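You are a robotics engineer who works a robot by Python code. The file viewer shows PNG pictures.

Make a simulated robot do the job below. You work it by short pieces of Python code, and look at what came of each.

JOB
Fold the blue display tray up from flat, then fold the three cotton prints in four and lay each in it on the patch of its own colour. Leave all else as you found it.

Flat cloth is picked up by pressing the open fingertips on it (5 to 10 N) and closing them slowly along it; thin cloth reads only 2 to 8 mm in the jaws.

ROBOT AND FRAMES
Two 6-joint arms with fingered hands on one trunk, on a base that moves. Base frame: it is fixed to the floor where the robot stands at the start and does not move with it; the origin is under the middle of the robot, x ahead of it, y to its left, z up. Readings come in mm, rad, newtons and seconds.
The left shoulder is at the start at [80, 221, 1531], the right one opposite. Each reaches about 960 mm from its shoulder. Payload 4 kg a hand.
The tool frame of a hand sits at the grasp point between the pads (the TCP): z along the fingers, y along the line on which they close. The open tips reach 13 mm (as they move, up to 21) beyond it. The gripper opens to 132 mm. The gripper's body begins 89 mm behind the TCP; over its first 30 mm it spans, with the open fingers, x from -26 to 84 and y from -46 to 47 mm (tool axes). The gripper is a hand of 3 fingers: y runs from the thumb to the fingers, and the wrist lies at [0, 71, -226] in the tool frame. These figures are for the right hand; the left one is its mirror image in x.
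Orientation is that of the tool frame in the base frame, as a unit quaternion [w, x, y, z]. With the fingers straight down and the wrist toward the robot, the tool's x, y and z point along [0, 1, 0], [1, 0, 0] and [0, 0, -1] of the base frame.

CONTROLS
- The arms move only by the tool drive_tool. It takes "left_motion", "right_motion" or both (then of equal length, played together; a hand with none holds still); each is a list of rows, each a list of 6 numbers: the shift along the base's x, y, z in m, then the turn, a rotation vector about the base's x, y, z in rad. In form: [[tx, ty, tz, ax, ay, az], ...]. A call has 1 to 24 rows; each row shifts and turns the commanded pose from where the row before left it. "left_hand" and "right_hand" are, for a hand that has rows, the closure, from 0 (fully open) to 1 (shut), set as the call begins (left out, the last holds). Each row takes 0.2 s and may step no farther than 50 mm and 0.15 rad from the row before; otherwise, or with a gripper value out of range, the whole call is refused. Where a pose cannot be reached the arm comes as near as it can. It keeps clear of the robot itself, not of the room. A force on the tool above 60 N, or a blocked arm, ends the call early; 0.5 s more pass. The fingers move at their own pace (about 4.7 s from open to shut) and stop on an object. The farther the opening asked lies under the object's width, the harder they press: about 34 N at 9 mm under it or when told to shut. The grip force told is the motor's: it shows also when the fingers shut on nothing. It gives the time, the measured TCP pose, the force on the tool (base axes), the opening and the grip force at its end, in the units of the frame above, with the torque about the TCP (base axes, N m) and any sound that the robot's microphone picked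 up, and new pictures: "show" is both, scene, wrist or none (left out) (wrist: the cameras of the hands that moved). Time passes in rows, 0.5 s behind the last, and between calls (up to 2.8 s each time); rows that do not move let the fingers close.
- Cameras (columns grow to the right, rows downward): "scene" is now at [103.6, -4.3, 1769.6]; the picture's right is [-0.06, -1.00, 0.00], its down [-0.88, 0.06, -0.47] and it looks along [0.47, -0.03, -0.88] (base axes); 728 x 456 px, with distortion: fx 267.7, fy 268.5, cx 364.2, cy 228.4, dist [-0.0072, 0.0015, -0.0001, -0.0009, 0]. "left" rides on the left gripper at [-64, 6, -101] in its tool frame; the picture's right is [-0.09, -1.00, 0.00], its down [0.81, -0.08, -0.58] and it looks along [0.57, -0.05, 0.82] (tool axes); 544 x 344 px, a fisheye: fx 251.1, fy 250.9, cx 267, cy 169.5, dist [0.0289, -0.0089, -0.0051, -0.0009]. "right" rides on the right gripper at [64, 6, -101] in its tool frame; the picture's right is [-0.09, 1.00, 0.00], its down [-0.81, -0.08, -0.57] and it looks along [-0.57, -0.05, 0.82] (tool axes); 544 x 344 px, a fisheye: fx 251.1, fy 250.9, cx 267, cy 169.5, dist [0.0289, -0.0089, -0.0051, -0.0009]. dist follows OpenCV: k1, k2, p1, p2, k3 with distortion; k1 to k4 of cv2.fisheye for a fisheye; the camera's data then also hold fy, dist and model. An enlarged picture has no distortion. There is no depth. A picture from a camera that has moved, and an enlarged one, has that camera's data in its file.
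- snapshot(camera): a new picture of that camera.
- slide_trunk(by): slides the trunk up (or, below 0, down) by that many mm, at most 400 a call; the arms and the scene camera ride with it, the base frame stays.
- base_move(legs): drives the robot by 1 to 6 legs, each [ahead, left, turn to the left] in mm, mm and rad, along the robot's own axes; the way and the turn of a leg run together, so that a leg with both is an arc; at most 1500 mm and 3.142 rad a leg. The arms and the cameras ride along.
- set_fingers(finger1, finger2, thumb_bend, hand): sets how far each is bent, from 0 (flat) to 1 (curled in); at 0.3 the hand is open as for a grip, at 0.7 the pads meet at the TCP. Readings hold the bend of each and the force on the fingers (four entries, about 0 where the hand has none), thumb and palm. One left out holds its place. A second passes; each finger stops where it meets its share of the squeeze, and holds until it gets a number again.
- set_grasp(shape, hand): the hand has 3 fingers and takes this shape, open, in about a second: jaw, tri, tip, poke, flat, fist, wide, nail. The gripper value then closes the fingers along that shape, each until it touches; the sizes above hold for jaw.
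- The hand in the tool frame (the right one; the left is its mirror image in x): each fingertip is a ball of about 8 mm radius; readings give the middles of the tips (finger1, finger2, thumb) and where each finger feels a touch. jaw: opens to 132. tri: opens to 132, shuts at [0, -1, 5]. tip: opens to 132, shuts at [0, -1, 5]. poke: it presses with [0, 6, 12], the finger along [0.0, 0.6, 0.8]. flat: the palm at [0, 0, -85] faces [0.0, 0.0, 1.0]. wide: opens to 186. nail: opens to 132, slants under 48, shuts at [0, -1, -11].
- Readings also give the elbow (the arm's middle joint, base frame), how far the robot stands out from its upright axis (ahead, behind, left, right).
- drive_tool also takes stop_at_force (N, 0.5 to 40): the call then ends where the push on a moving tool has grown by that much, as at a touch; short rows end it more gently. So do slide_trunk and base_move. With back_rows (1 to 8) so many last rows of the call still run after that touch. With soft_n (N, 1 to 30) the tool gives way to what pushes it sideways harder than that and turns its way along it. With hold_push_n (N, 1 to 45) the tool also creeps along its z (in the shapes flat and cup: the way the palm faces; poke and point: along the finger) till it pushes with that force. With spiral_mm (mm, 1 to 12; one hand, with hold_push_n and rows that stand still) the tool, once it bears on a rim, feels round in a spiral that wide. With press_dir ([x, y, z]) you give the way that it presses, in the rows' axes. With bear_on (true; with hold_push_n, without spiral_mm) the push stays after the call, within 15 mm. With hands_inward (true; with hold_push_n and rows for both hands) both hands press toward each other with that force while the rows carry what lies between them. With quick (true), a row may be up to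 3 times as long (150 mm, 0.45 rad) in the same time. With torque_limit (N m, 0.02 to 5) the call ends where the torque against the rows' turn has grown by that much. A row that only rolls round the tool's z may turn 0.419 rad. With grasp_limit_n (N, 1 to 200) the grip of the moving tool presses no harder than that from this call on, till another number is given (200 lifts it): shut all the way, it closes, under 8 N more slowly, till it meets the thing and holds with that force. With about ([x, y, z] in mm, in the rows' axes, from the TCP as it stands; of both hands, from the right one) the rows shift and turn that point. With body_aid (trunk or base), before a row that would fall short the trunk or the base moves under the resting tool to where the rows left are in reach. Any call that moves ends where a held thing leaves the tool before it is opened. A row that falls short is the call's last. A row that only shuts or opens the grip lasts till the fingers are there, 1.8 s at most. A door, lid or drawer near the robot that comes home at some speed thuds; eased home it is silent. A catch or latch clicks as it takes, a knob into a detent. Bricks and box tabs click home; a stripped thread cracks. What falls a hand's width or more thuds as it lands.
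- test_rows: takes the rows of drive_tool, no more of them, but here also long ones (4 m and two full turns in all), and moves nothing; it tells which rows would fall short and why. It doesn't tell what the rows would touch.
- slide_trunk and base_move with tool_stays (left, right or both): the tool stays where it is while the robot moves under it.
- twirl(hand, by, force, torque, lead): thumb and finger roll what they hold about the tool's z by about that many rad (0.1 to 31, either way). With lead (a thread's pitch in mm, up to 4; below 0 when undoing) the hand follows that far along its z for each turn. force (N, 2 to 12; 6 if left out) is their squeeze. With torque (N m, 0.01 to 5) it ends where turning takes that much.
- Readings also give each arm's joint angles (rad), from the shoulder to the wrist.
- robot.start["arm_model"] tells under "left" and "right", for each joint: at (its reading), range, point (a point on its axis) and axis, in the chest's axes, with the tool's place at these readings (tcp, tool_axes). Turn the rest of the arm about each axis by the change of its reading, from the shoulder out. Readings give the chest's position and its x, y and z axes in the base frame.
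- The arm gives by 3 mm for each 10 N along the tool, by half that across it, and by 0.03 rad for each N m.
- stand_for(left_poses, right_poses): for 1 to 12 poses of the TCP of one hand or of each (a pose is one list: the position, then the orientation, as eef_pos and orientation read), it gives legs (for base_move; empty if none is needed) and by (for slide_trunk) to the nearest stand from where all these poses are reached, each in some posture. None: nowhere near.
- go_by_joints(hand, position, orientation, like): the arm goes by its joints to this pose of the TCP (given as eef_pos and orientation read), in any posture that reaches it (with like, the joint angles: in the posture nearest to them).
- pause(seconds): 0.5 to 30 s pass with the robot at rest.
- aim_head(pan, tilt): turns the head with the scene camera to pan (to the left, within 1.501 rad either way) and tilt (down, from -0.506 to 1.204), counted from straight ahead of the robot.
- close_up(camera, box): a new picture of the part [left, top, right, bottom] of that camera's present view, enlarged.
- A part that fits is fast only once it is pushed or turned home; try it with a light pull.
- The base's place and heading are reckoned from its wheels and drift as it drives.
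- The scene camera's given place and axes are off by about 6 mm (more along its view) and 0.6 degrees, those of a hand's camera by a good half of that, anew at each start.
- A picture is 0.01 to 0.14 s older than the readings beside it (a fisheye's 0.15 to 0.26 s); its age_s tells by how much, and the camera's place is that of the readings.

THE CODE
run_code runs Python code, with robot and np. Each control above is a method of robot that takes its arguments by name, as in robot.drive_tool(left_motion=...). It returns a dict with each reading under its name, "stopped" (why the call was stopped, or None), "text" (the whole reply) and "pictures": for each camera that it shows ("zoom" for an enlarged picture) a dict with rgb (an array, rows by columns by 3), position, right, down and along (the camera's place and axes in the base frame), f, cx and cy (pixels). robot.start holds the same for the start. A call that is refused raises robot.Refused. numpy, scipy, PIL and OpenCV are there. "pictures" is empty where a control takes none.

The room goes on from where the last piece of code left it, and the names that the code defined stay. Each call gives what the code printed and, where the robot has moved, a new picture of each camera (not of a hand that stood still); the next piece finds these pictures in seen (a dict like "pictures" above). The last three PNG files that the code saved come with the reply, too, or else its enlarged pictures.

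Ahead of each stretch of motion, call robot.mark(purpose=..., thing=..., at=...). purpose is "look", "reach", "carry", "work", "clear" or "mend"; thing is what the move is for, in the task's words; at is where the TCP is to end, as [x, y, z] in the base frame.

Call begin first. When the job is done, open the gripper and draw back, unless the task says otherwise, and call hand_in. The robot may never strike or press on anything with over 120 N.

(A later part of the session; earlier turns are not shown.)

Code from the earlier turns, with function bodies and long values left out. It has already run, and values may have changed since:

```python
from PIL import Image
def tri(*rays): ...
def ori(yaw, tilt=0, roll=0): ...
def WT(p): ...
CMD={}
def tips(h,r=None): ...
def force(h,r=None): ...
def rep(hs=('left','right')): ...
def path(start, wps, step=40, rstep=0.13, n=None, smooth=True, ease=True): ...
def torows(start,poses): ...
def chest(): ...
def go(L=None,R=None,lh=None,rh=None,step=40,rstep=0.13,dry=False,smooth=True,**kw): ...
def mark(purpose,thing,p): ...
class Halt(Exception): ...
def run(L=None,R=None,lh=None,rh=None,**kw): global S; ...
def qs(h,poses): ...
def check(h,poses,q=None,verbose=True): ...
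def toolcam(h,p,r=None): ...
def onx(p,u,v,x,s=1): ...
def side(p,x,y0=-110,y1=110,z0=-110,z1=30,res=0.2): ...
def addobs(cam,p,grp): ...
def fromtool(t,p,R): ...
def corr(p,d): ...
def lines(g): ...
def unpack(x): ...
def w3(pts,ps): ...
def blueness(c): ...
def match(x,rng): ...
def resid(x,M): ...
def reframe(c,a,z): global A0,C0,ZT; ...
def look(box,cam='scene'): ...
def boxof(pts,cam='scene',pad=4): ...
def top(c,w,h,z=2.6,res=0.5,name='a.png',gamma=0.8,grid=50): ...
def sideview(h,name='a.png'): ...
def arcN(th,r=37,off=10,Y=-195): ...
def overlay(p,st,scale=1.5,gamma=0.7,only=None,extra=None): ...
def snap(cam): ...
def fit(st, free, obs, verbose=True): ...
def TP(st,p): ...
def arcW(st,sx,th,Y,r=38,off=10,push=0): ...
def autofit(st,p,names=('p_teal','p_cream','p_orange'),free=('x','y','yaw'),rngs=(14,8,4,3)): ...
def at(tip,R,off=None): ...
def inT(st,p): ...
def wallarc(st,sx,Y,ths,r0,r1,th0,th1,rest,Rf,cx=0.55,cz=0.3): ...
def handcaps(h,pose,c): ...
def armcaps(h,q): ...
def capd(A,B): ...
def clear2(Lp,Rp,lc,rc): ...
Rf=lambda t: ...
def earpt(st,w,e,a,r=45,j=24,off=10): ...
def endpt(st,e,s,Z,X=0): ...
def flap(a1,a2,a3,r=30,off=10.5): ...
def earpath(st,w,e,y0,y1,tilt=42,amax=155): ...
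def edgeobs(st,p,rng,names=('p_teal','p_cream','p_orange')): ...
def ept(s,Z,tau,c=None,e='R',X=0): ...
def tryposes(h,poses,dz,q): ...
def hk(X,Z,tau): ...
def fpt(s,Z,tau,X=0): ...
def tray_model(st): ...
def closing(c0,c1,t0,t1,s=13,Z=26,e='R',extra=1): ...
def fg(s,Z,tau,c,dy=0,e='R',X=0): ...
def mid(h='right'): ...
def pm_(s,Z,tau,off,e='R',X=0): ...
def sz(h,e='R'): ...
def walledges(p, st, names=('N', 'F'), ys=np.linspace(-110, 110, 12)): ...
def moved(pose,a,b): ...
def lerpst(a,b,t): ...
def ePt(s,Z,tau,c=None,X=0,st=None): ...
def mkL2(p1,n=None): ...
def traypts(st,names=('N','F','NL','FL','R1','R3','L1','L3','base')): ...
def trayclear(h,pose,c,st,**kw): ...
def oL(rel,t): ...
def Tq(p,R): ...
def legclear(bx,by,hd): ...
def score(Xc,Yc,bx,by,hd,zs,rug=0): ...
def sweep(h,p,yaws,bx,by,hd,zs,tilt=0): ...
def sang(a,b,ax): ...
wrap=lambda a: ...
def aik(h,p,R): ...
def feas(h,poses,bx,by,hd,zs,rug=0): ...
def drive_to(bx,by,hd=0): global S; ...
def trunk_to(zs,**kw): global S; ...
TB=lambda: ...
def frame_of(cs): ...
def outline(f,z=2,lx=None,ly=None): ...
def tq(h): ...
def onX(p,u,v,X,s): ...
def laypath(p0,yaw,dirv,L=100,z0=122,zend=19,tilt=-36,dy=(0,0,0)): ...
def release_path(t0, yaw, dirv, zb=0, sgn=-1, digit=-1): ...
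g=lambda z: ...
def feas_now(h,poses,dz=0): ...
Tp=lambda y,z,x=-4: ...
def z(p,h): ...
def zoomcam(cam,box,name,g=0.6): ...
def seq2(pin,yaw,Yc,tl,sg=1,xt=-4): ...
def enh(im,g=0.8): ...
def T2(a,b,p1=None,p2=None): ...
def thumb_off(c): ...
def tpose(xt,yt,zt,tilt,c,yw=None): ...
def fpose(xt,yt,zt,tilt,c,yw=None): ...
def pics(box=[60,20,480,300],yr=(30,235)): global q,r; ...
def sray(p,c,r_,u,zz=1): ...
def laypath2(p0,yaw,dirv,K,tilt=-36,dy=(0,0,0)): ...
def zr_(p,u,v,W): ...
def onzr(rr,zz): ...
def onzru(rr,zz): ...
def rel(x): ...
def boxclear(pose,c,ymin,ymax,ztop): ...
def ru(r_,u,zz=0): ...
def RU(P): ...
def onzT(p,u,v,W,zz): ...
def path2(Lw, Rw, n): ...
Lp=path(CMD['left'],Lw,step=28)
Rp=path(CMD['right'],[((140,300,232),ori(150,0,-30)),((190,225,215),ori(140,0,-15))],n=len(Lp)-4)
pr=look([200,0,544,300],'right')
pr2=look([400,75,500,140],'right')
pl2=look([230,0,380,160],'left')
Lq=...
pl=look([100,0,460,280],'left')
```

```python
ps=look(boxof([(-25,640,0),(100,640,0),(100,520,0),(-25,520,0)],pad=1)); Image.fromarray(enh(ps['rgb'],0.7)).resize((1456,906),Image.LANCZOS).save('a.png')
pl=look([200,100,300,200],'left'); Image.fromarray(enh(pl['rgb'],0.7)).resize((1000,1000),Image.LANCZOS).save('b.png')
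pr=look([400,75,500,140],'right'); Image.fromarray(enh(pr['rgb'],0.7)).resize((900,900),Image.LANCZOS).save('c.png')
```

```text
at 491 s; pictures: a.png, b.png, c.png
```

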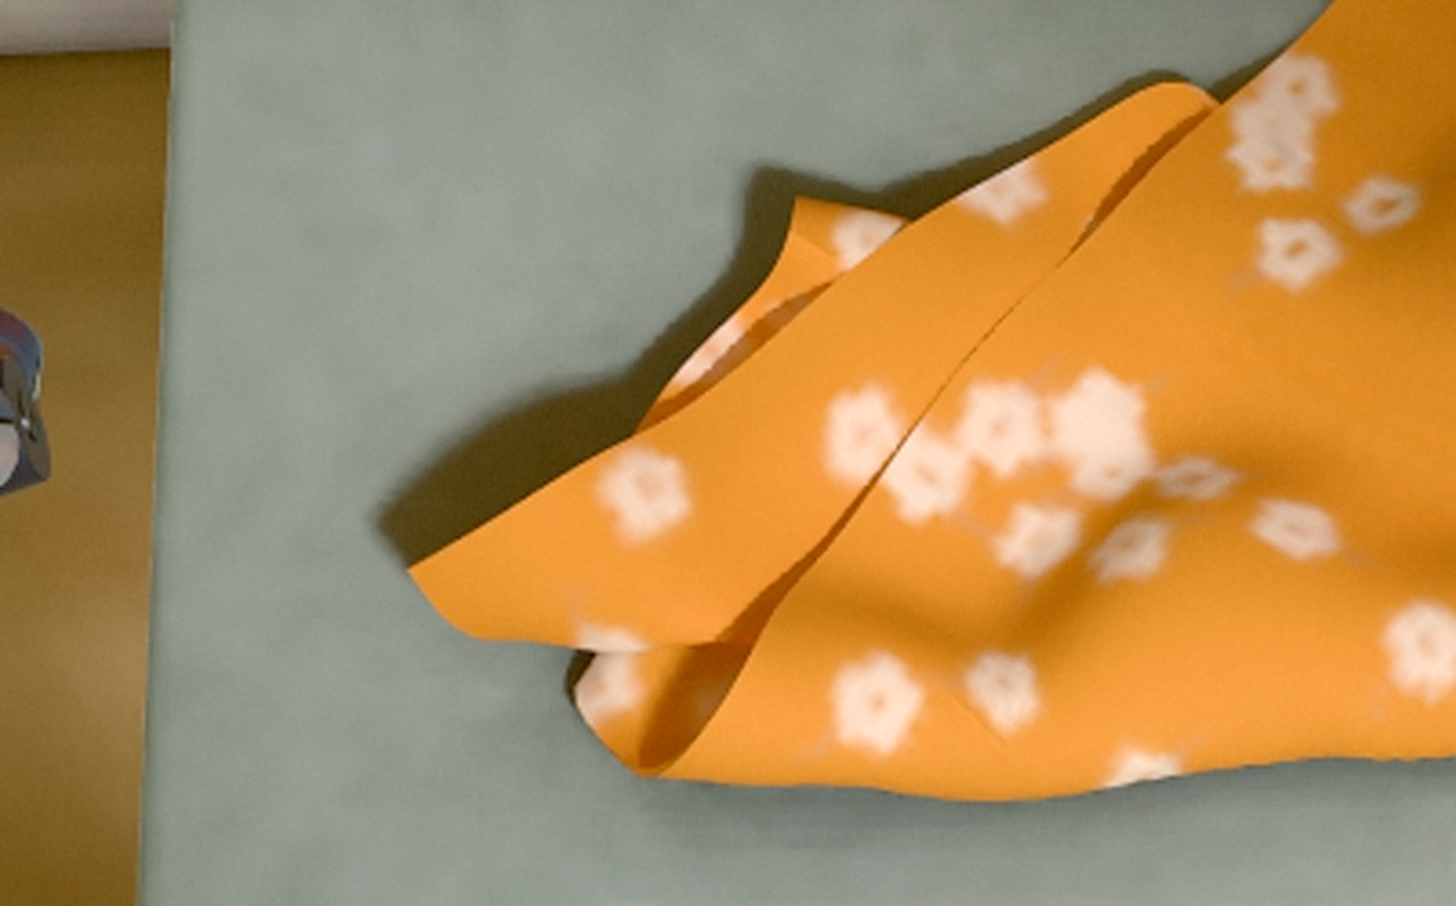

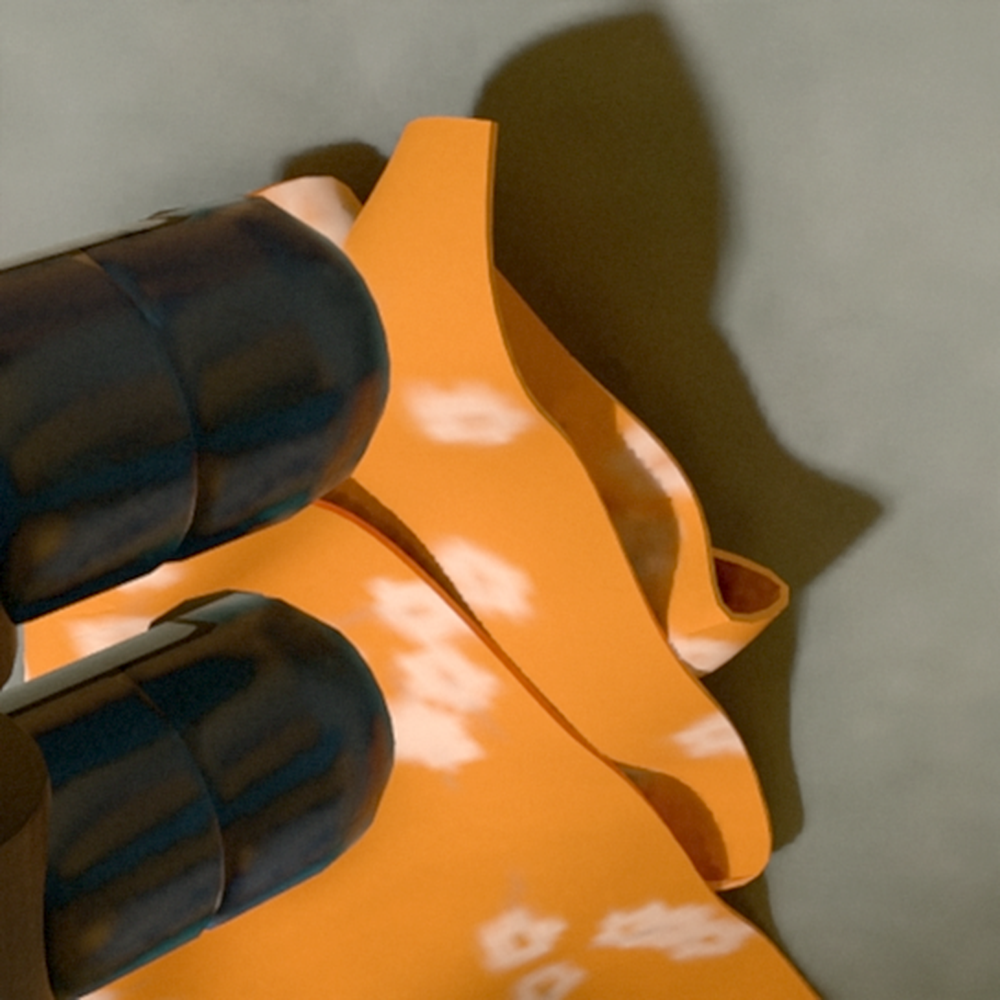

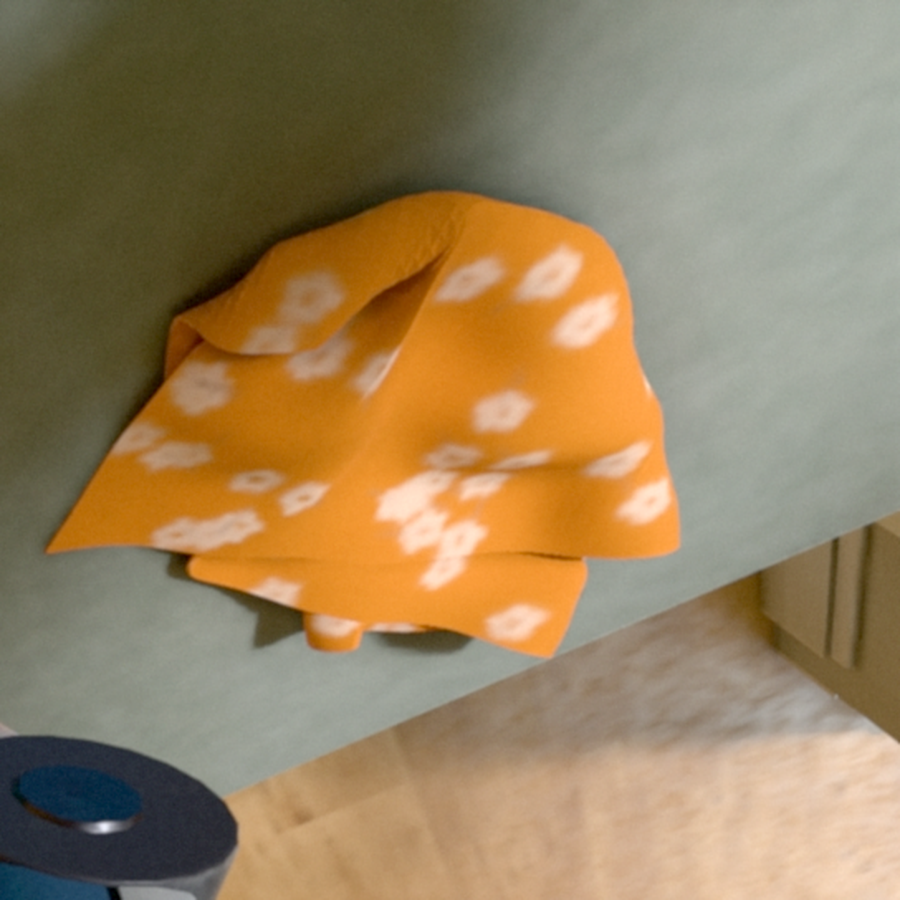

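```python
ps=look(boxof([(30,540,0),(130,540,0),(130,410,0),(30,410,0)],pad=1)); Image.fromarray(enh(ps['rgb'],0.8)).resize((1456,906),Image.LANCZOS).save('a.png')
pl=look([205,165,300,230],'left'); Image.fromarray(enh(pl['rgb'],0.8)).resize((1000,1000),Image.LANCZOS).save('b.png')
```

```text
at 491 s; pictures: a.png, b.png
```

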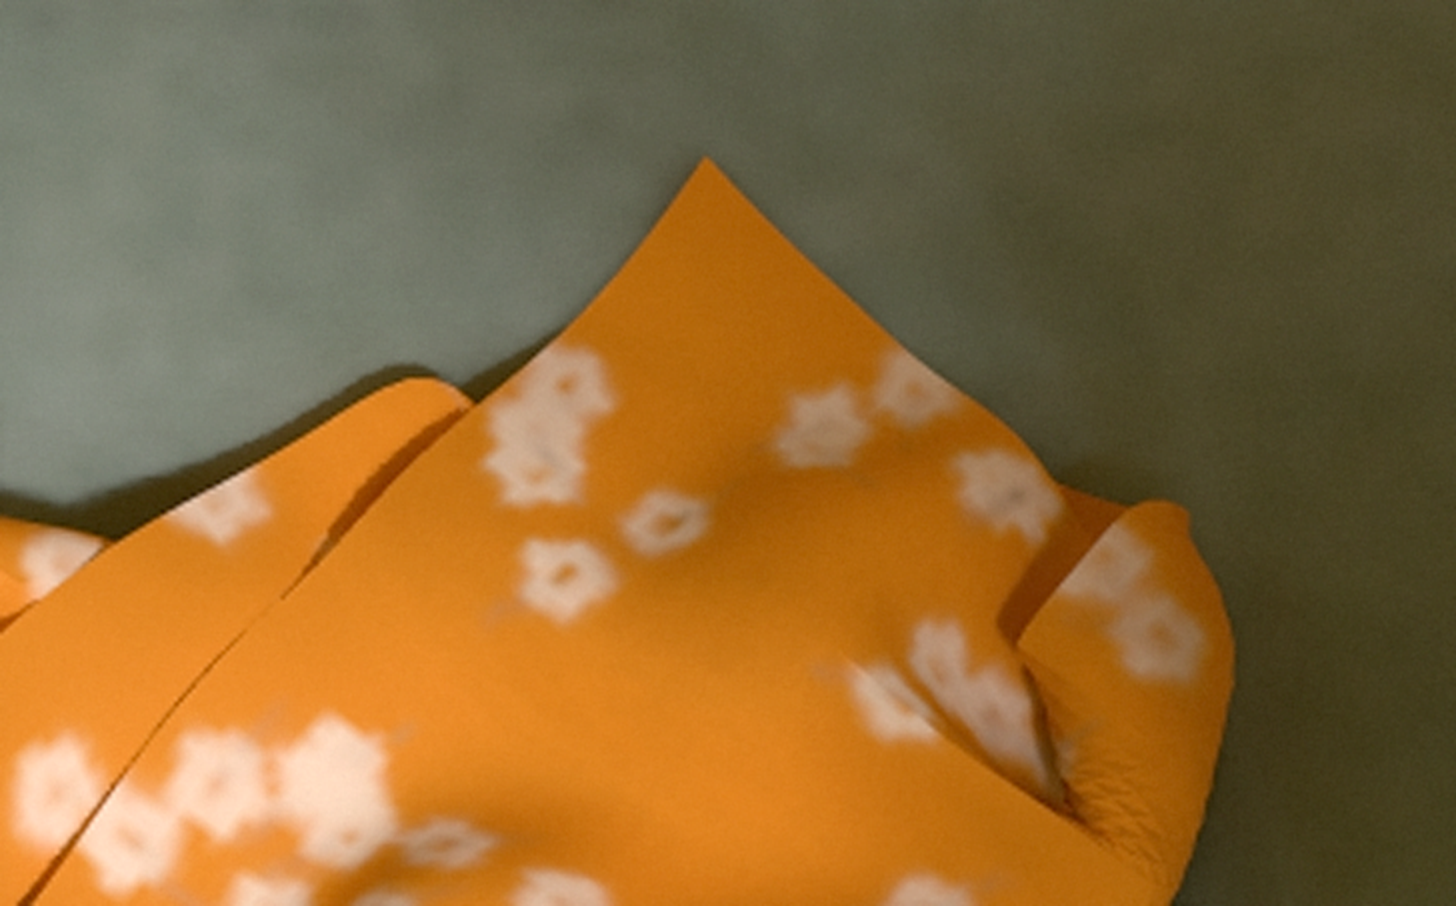

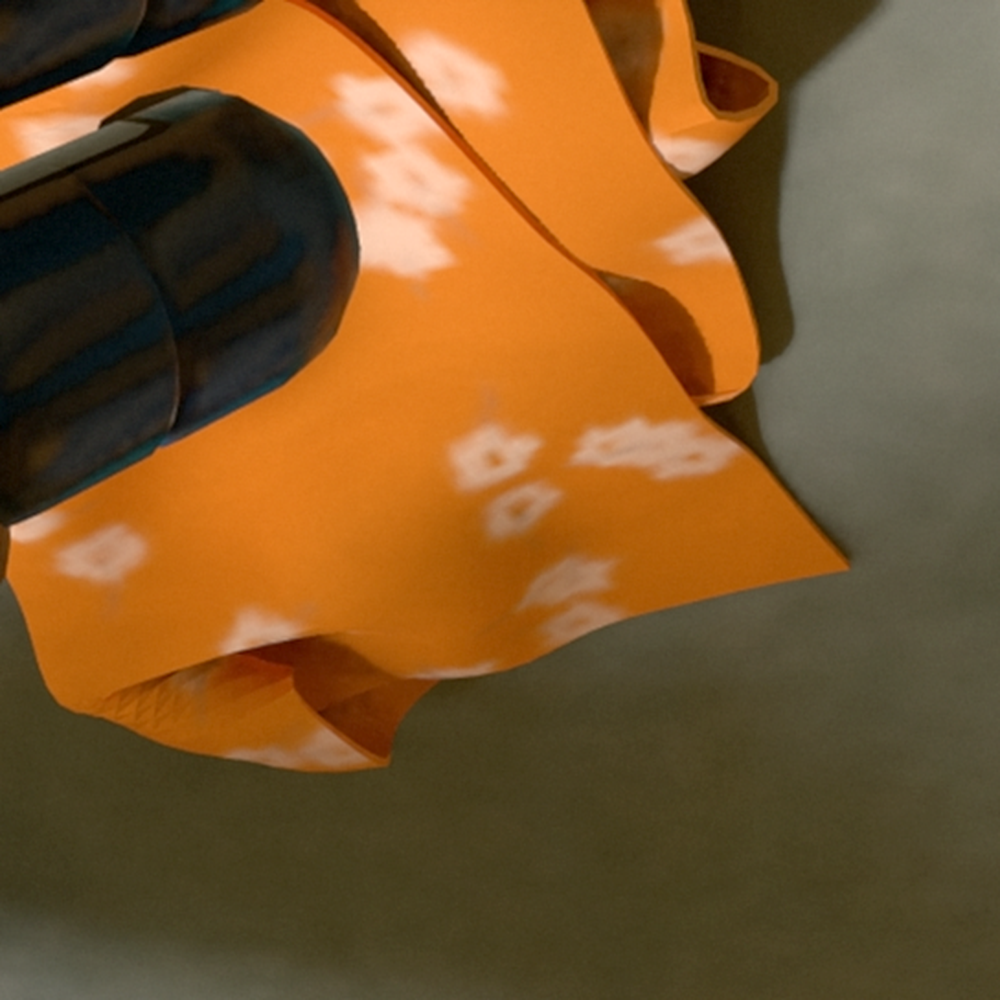

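```python
for k,(a,b) in {'tip':((849,569),(707,157)),'L1':((700,457),(568,383)),'L3':((610,448),(540,472)),'M1':((522,510),(668,522)),'M2':((492,455),(567,573)),'R1':((570,580),(822,428)),'R2':((585,622),(915,388))}.items():
    x,e=tri(zr_(pl,*a,1000),zr_(ps,*b,1456)); print(k,WT(x).round(1),e)
```

```text
tip [121.4 477.4  -2.5] [0.2, 0.2]
L1 [ 89.5 496.6   0.9] [0.2, 0.2]
L3 [ 74.6 500.6   7.5] [0.1, 0.1]
M1 [ 66.8 484.8   8.6] [0.0, 0.0]
M2 [ 58.8 497.8  11.9] [0.5, 0.5]
R1 [ 80.9 464.7   2.1] [0.1, 0.1]
R2 [ 87.3 452.4  -0.9] [0.2, 0.2]
at 491 s; pictures: none, as the robot has not moved
```

```python
RR=ori(190,0); cR=0.81
th=np.array([112,476.5,0]); dv=np.array([np.cos(np.radians(190)),np.sin(np.radians(190)),0]); G=th+dv*(74.5-66*cR); print(G)
Rp=path(CMD['right'],[((140,370,150),ori(163,0,-6)),((98,462,60),ori(187,0,0)),(z(G,19),RR)],step=40)
print(len(Rp),feas_now('right',Rp).round(2)[[3,6,-3,-1]],clear2([CMD['left']],Rp,0.75,0.8))
print(feas_now('right',[((90,470,h),RR) for h in (100,200,300,380)]).round(2))
```

```text
[ 91.28 472.85   0.  ]
10 [[ -0.15   0.07   1.65  -0.27  -1.05  -2.52 543.54]
 [ -0.37   0.05   1.48  -0.3   -0.88  -2.6  581.28]
 [ -0.43   0.06   1.38  -0.3   -0.8   -2.65 601.52]
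 [ -0.47   0.11   1.17  -0.32  -0.63  -2.65 640.21]] (126.8, 'f0/wrist')
[[ -0.46   0.04   1.5   -0.24  -0.87  -2.76 576.98]
 [ -0.46   0.04   1.79  -0.2   -1.16  -2.84 508.26]
 [ -0.46   0.11   2.    -0.18  -1.44  -2.9  451.4 ]
 [ -0.46   0.23   2.12  -0.18  -1.67  -2.94 417.74]]
at 491 s; pictures: none, as the robot has not moved
```

```python
mark('mend','orange print',z(G,13))
run(R=Rp,rh=cR)
run(R=[(z(G,14),RR),(z(G,8),RR)],stop_at_force=4)
rep(('right',)); print(tips('right').round(1))
pr=look([150,20,400,240],'right'); Image.fromarray(enh(pr['rgb'],0.8)).resize((900,900),Image.LANCZOS).save('c.png')
pl=look([205,150,320,240],'left'); Image.fromarray(enh(pl['rgb'],0.8)).resize((900,900),Image.LANCZOS).save('b.png')
```

```text
STOPPED stopped in row 2 (right hand): the force on the tool changed by as much as was asked; the commanded pose now lies on the row's line, as far along as the tool got
t 495.4 stopped: stopped in row 2 (right hand): the force on the tool changed by as much as was asked; the commanded pose now lies on the row's line, as far along as the tool got
  right p [ 92.6 473.5  16.6] cmd-p [0. 0. 0.] drot [0.0, 0.0, 0.0] F [-0.2  0.6  2.2] open 24.5 grip 0.1 ff [0.0, 0.0, 0.0, 0.1, 0.0, 0.1] q [-0.47  0.1   1.17 -0.32 -0.63 -2.65]
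[[ 73.2 458.3  11.5]
 [ 69.2 481.6  12. ]
 [114.6 477.2  13.1]]
at 495 s; pictures: scene, right, c.png, b.png
```

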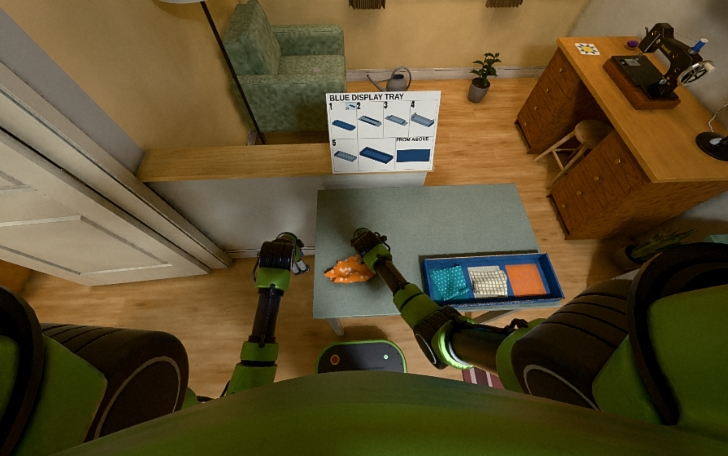

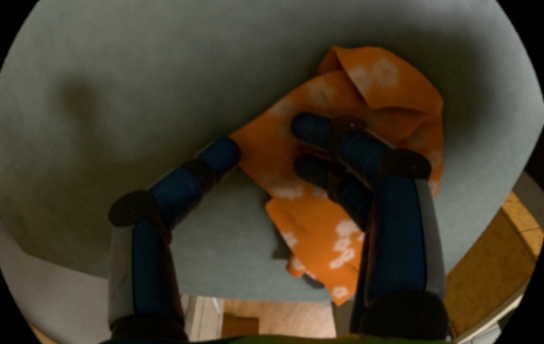

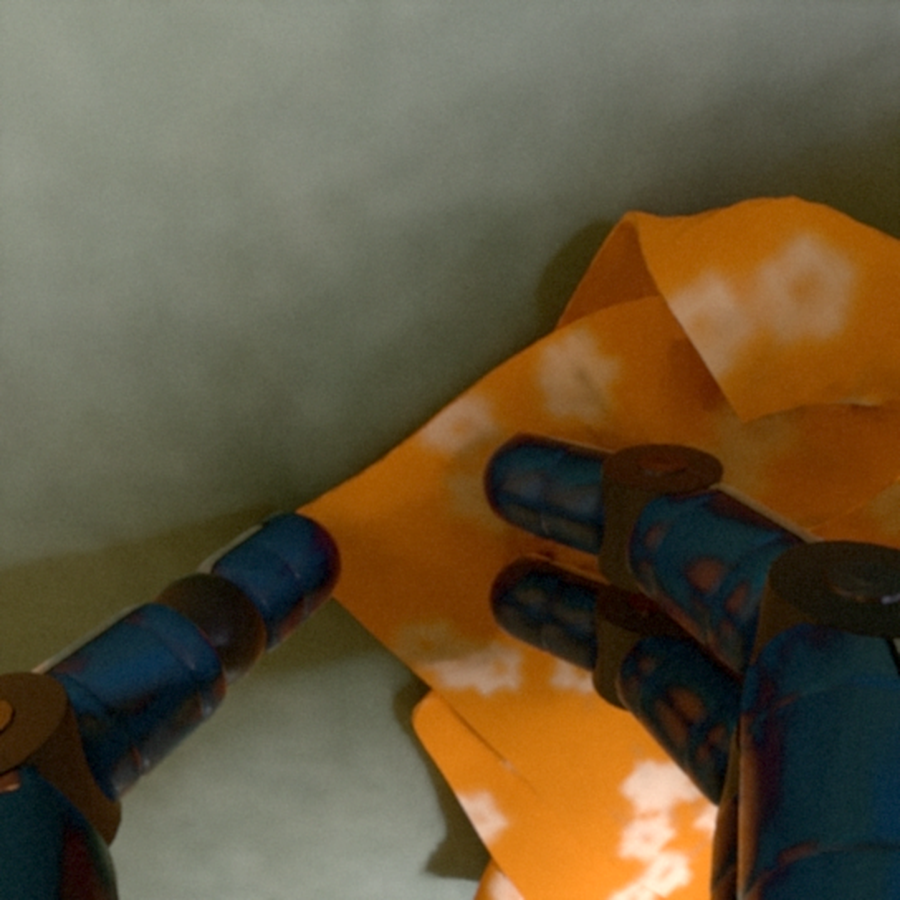

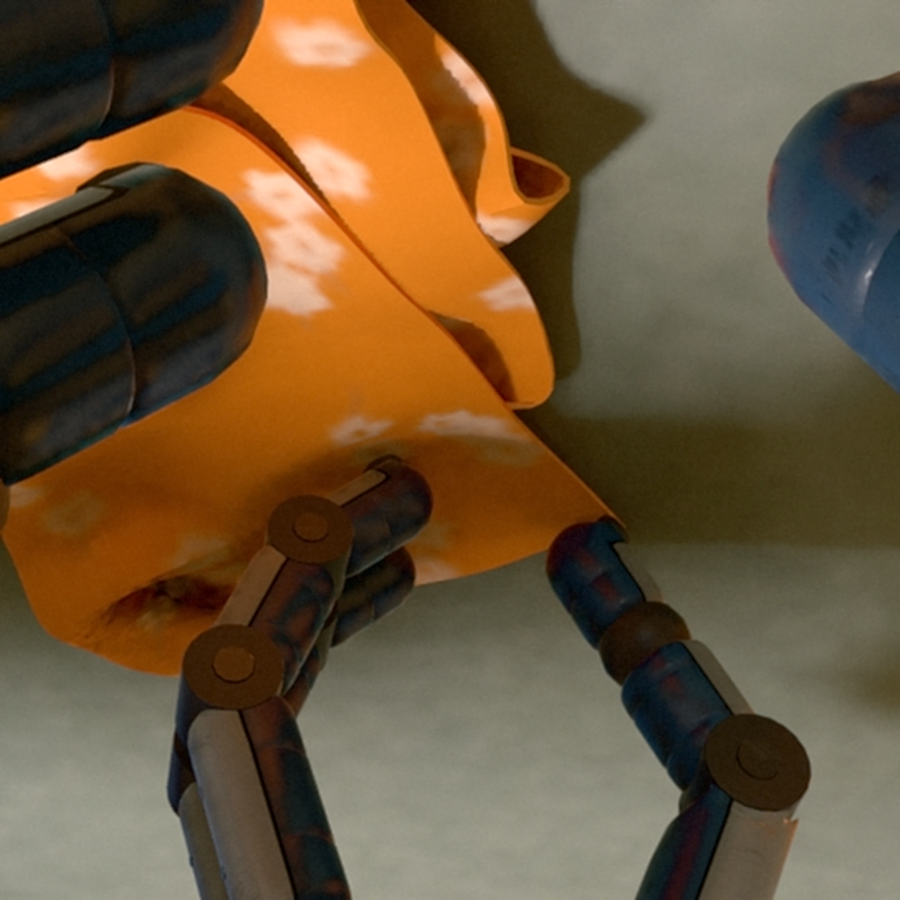

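```python
p0=CMD['right'][0]; R4=ori(190,4.5)
p1=p0+dv*2.5+[0,0,-1.2]
run(R=[(p1,R4)]*3,hold_push_n=6); print(tips('right').round(1),force('right'))
p1=CMD['right'][0]; R4=CMD['right'][1]
run(R=[(p1+dv*min(11,2.8*(i+1)),R4) for i in range(7)],rh=1,hold_push_n=6,grasp_limit_n=20)
rep(('right',)); print(tips('right').round(1))
p1=CMD['right'][0]
run(R=path(CMD['right'],[(z(p1,35),R4),(z(p1-[6,0,0],68),ori(188,2))],step=16)); rep(('right',))
pr=look([150,0,460,260],'right'); Image.fromarray(enh(pr['rgb'],0.7)).resize((900,900),Image.LANCZOS).save('c.png')
pl=look([205,130,320,250],'left'); Image.fromarray(enh(pl['rgb'],0.8)).resize((900,900),Image.LANCZOS).save('b.png')
```

```text
[[ 73.9 458.5  12. ]
 [ 68.8 481.8  11. ]
 [111.6 477.5  10.9]] [ 1.58 -0.06  6.3 ]
t 498.2 stopped: None
  >> left_mean force: [0.02, -0.59, -0.26]
  >> right_mean force: [-0.38, -0.19, 7.27]
  right p [ 79.  471.4  16.5] cmd-p [0. 0. 0.] drot [0.0, 0.0, 0.0] F [-0.9 -0.1  5.3] open 0.0 grip 20.2 ff [0.1, 0.1, 0.0, 0.1, 0.0, 0.0] q [-0.47  0.11  1.18 -0.26 -0.7  -2.7 ]
[[ 76.5 458.5  11.1]
 [ 76.2 482.5  11.9]
 [ 82.2 471.8  13.3]]
t 499.9 stopped: None
  right p [ 73.2 471.7  66.5] cmd-p [-0.1 -0.3  1.5] drot [0.001, 0.001, 0.004] F [-0.4  0.1  0. ] open 0.0 grip 3.2 ff [0.1, 0.0, 0.1, 0.0, 0.0, 0.1] q [-0.49  0.03  1.42 -0.29 -0.84 -2.66]
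at 501 s; pictures: scene, right, c.png, b.png
```

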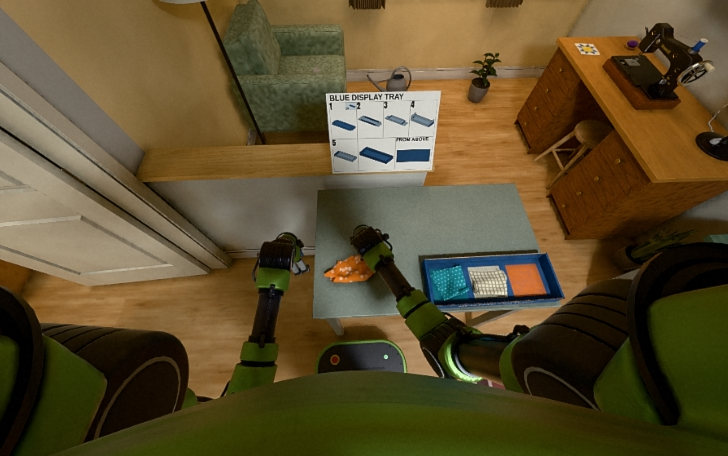

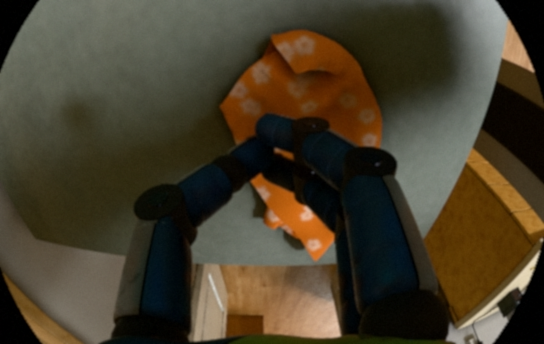

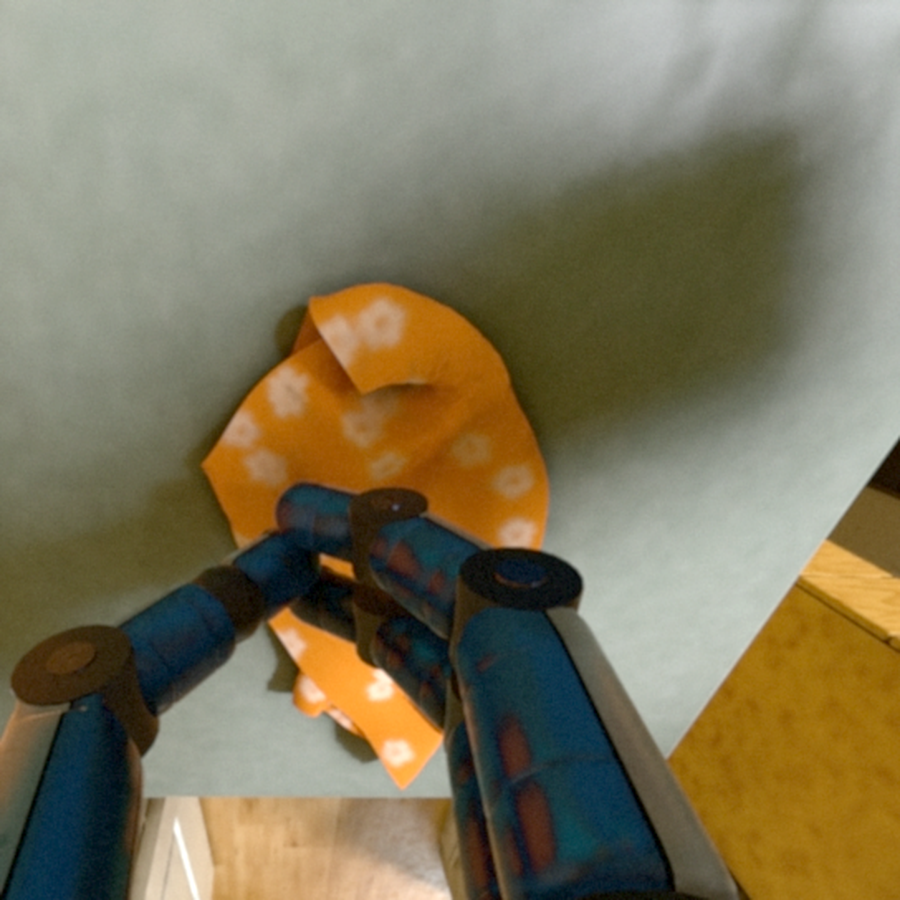

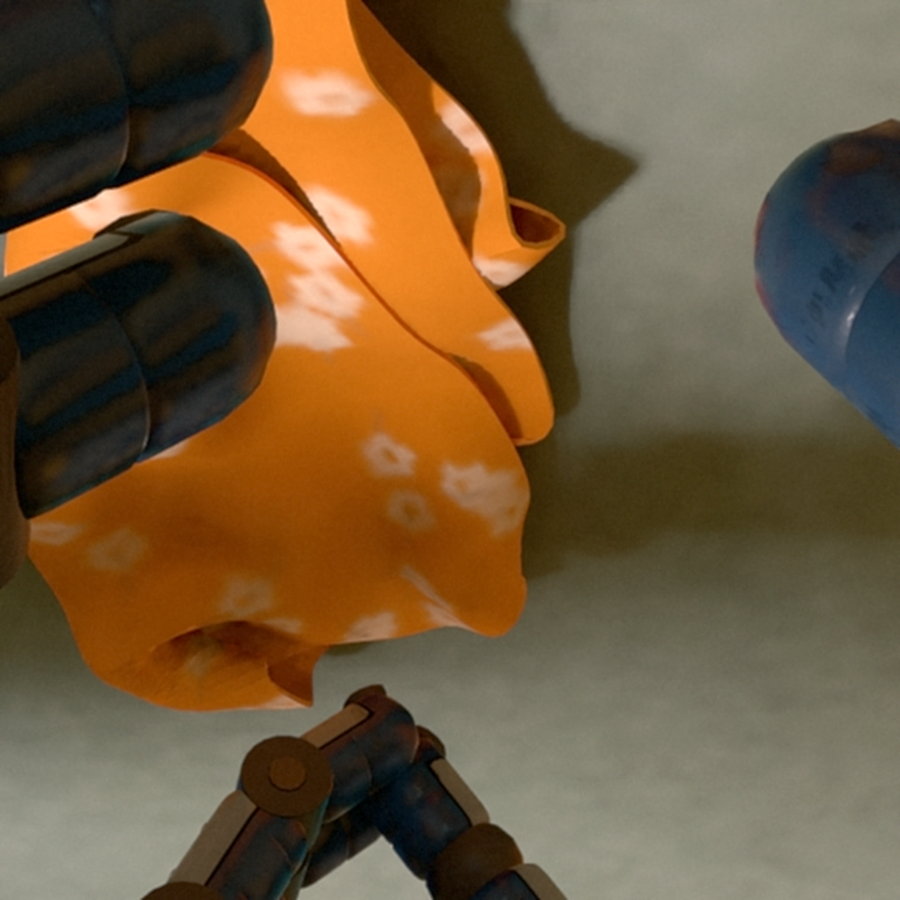

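```python
pr=look([190,55,290,160],'right'); Image.fromarray(enh(pr['rgb'],0.6)).resize((900,900),Image.LANCZOS).save('c.png')
pl=look([240,180,300,230],'left'); Image.fromarray(enh(pl['rgb'],0.7)).resize((900,900),Image.LANCZOS).save('b.png')
ps=look(boxof([(30,540,0),(130,540,0),(130,410,0),(30,410,0)],pad=1)); Image.fromarray(enh(ps['rgb'],0.8)).resize((1456,906),Image.LANCZOS).save('a.png')
```

```text
at 502 s; pictures: c.png, b.png, a.png
```

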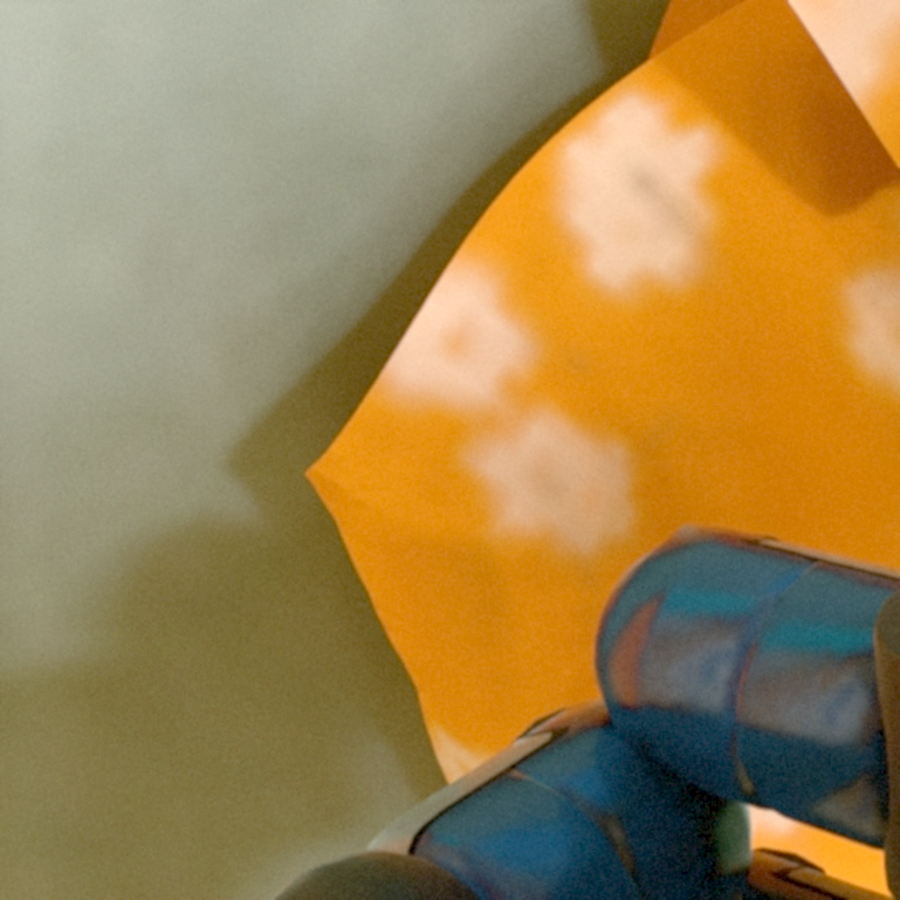

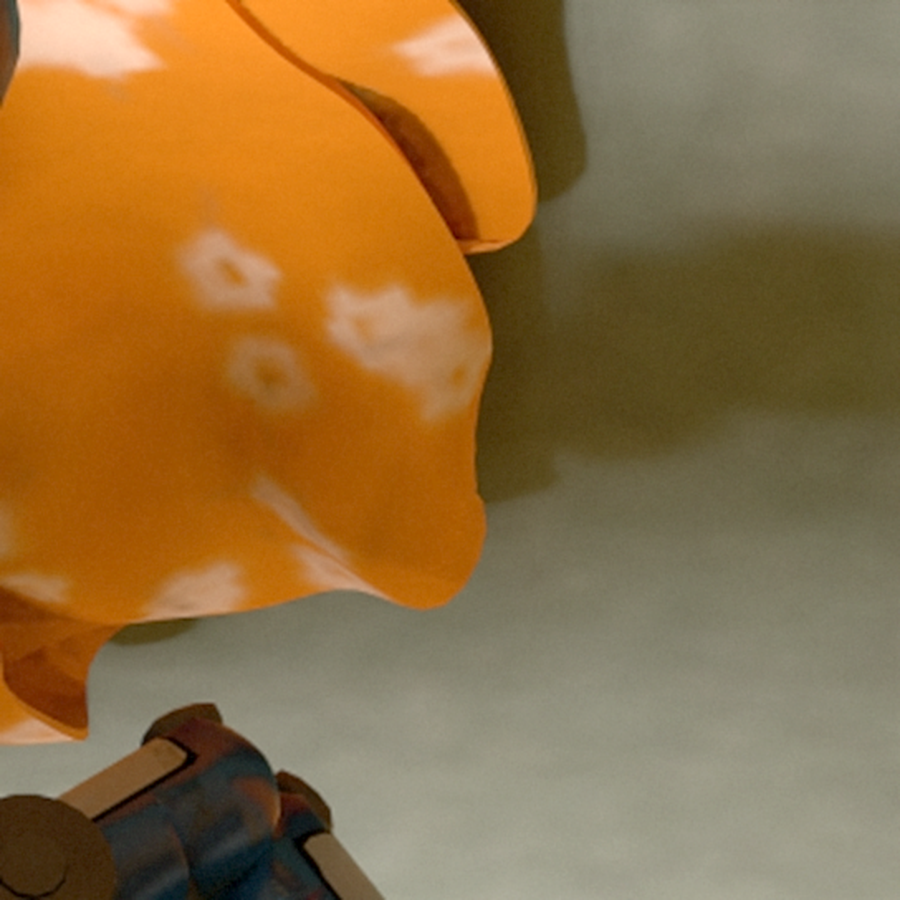

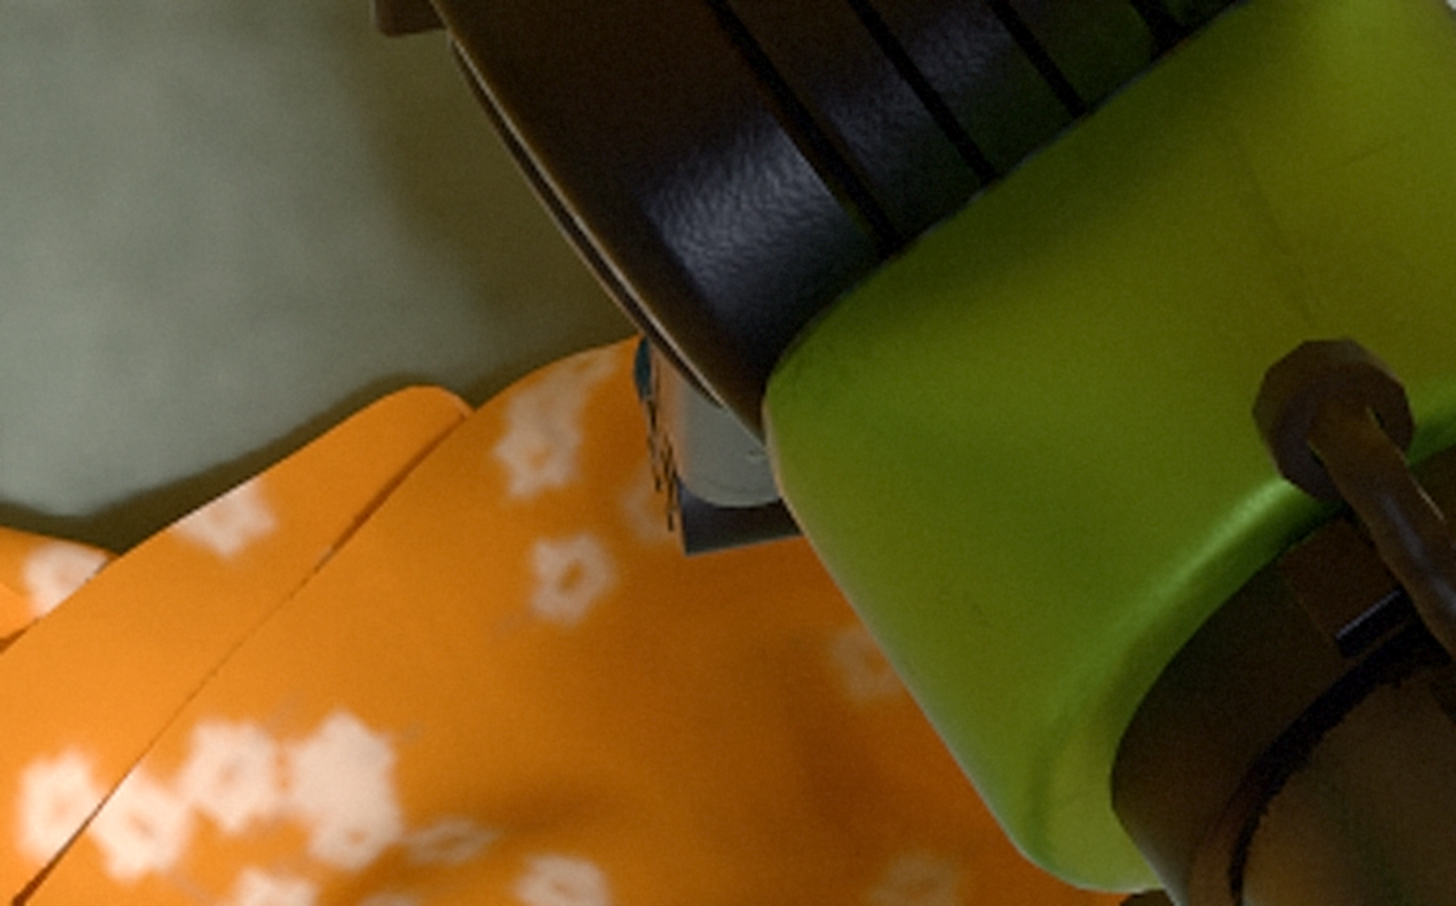

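```python
for k,(a,b) in {'apex':((305,472),(430,606)),'R1':((548,478),(292,522)),'R2':((455,342),(332,575)),'R3':((645,190),(197,598))}.items():
    x,e=tri(zr_(pr,*a,900),zr_(pl,*b,900)); print(k,WT(x).round(1),e)
x,e=tri(zr_(pl,462,372,900),zr_(ps,580,368,1456)); print('L1',WT(x).round(1),e)
for uv in [(345,550),(415,685),(450,780)]: print(uv,onzT(pr,*uv,900,8),onzT(pr,*uv,900,15))
for uv in [(485,530),(478,490),(492,350)]: print(uv,onzT(pl,*uv,900,6),onzT(pl,*uv,900,14))
```

```text
apex [100.7 464.8  17.6] [2.8, 2.8]
R1 [ 82.1 467.1  12. ] [1.8, 1.8]
R2 [ 90.2 456.6   9.8] [1.4, 1.4]
R3 [ 76.1 444.8   8.3] [0.1, 0.1]
L1 [ 89.8 495.4   9.6] [0.2, 0.2]
(345, 550) [101.8 476.2   8. ] [101.  473.2  15. ]
(415, 685) [ 96.1 489.2   8. ] [ 95.5 485.7  15. ]
(450, 780) [ 93.1 499.2   8. ] [ 92.6 495.3  15. ]
(485, 530) [104.  466.3   6. ] [100.3 475.8  14. ]
(478, 490) [100.6 472.8   6. ] [ 97.  482.1  14. ]
(492, 350) [ 93.2 496.    6. ] [ 89.8 504.5  14. ]
at 502 s; pictures: none, as the robot has not moved
```

```python
R4=ori(193,3.5); G=np.array([89.5,472.5,0]); cR=0.79
mark('mend','orange print',z(G,15))
run(R=path(CMD['right'],[(z(G,52),R4),(z(G,34),R4),(z(G,21),R4)],n=7),rh=cR)
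run(R=[(z(G,16),R4),(z(G,9),R4)],stop_at_force=4)
print(tips('right').round(1))
pr=look([170,40,380,220],'right'); Image.fromarray(enh(pr['rgb'],0.7)).resize((900,900),Image.LANCZOS).save('c.png')
pl=look([225,170,310,240],'left'); Image.fromarray(enh(pl['rgb'],0.8)).resize((900,900),Image.LANCZOS).save('b.png')
```

```text
STOPPED stopped in row 2 (right hand): the force on the tool changed by as much as was asked; the commanded pose now lies on the row's line, as far along as the tool got
[[ 71.  456.7  12.7]
 [ 66.6 480.8  12.6]
 [112.  477.9  10.9]]
at 505 s; pictures: scene, right, c.png, b.png
```

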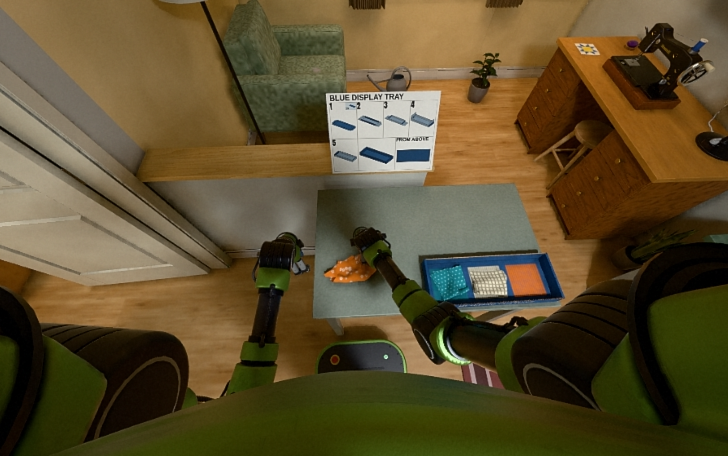

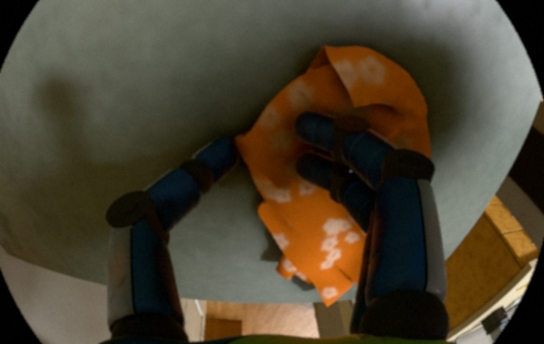

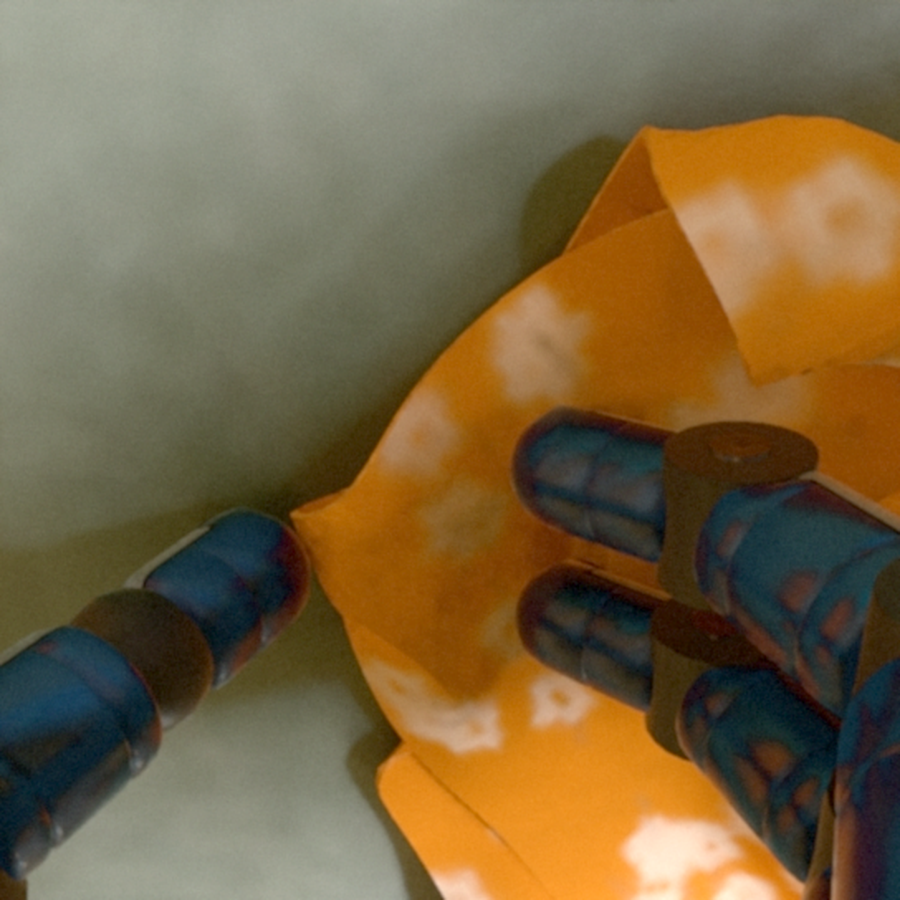

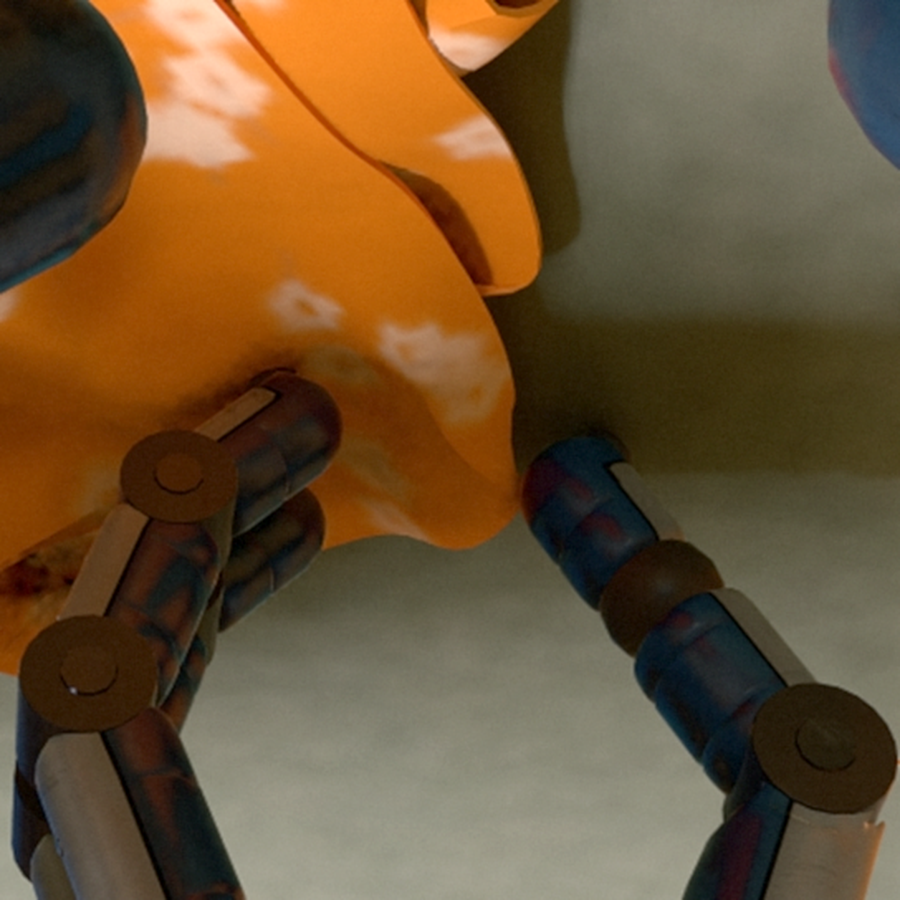

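```python
run(R=[CMD['right']]*8,rh=1,hold_push_n=5,grasp_limit_n=20)
rep(('right',)); print(tips('right').round(1))
p1,R4=CMD['right']
run(R=path(CMD['right'],[(z(p1-[3,0,0],35),R4),(z(p1-[12,0,0],68),ori(188,2))],step=16)); rep(('right',))
pr=look([150,0,460,260],'right'); Image.fromarray(enh(pr['rgb'],0.7)).resize((900,900),Image.LANCZOS).save('c.png')
pl=look([205,130,320,250],'left'); Image.fromarray(enh(pl['rgb'],0.8)).resize((900,900),Image.LANCZOS).save('b.png')
```

```text
t 508.2 stopped: None
  >> left_mean force: [-0.35, -0.77, 0.05]
  >> right_mean force: [0.37, -0.43, 4.41]
  right p [ 90.2 472.6  16. ] cmd-p [0. 0. 0.] drot [0.0, 0.0, 0.0] F [ 0.2 -0.1  4.4] open 0.0 grip 20.2 ff [0.1, 0.0, 0.0, 0.0, 0.0, 0.0] q [-0.45  0.13  1.15 -0.22 -0.66 -2.78]
[[ 84.  458.6  11.1]
 [ 78.2 482.1  10.3]
 [ 93.  473.1  12.6]]
t 509.7 stopped: None
  right p [ 77.4 471.9  66.2] cmd-p [0.8 0.7 1.8] drot [0.003, 0.005, 0.001] F [ 0.5 -0.1 -0.7] open 0.0 grip 20.8 ff [0.0, 0.0, 0.0, 0.0, 0.1, 0.0] q [-0.48  0.04  1.41 -0.29 -0.83 -2.67]
at 510 s; pictures: scene, right, c.png, b.png
```

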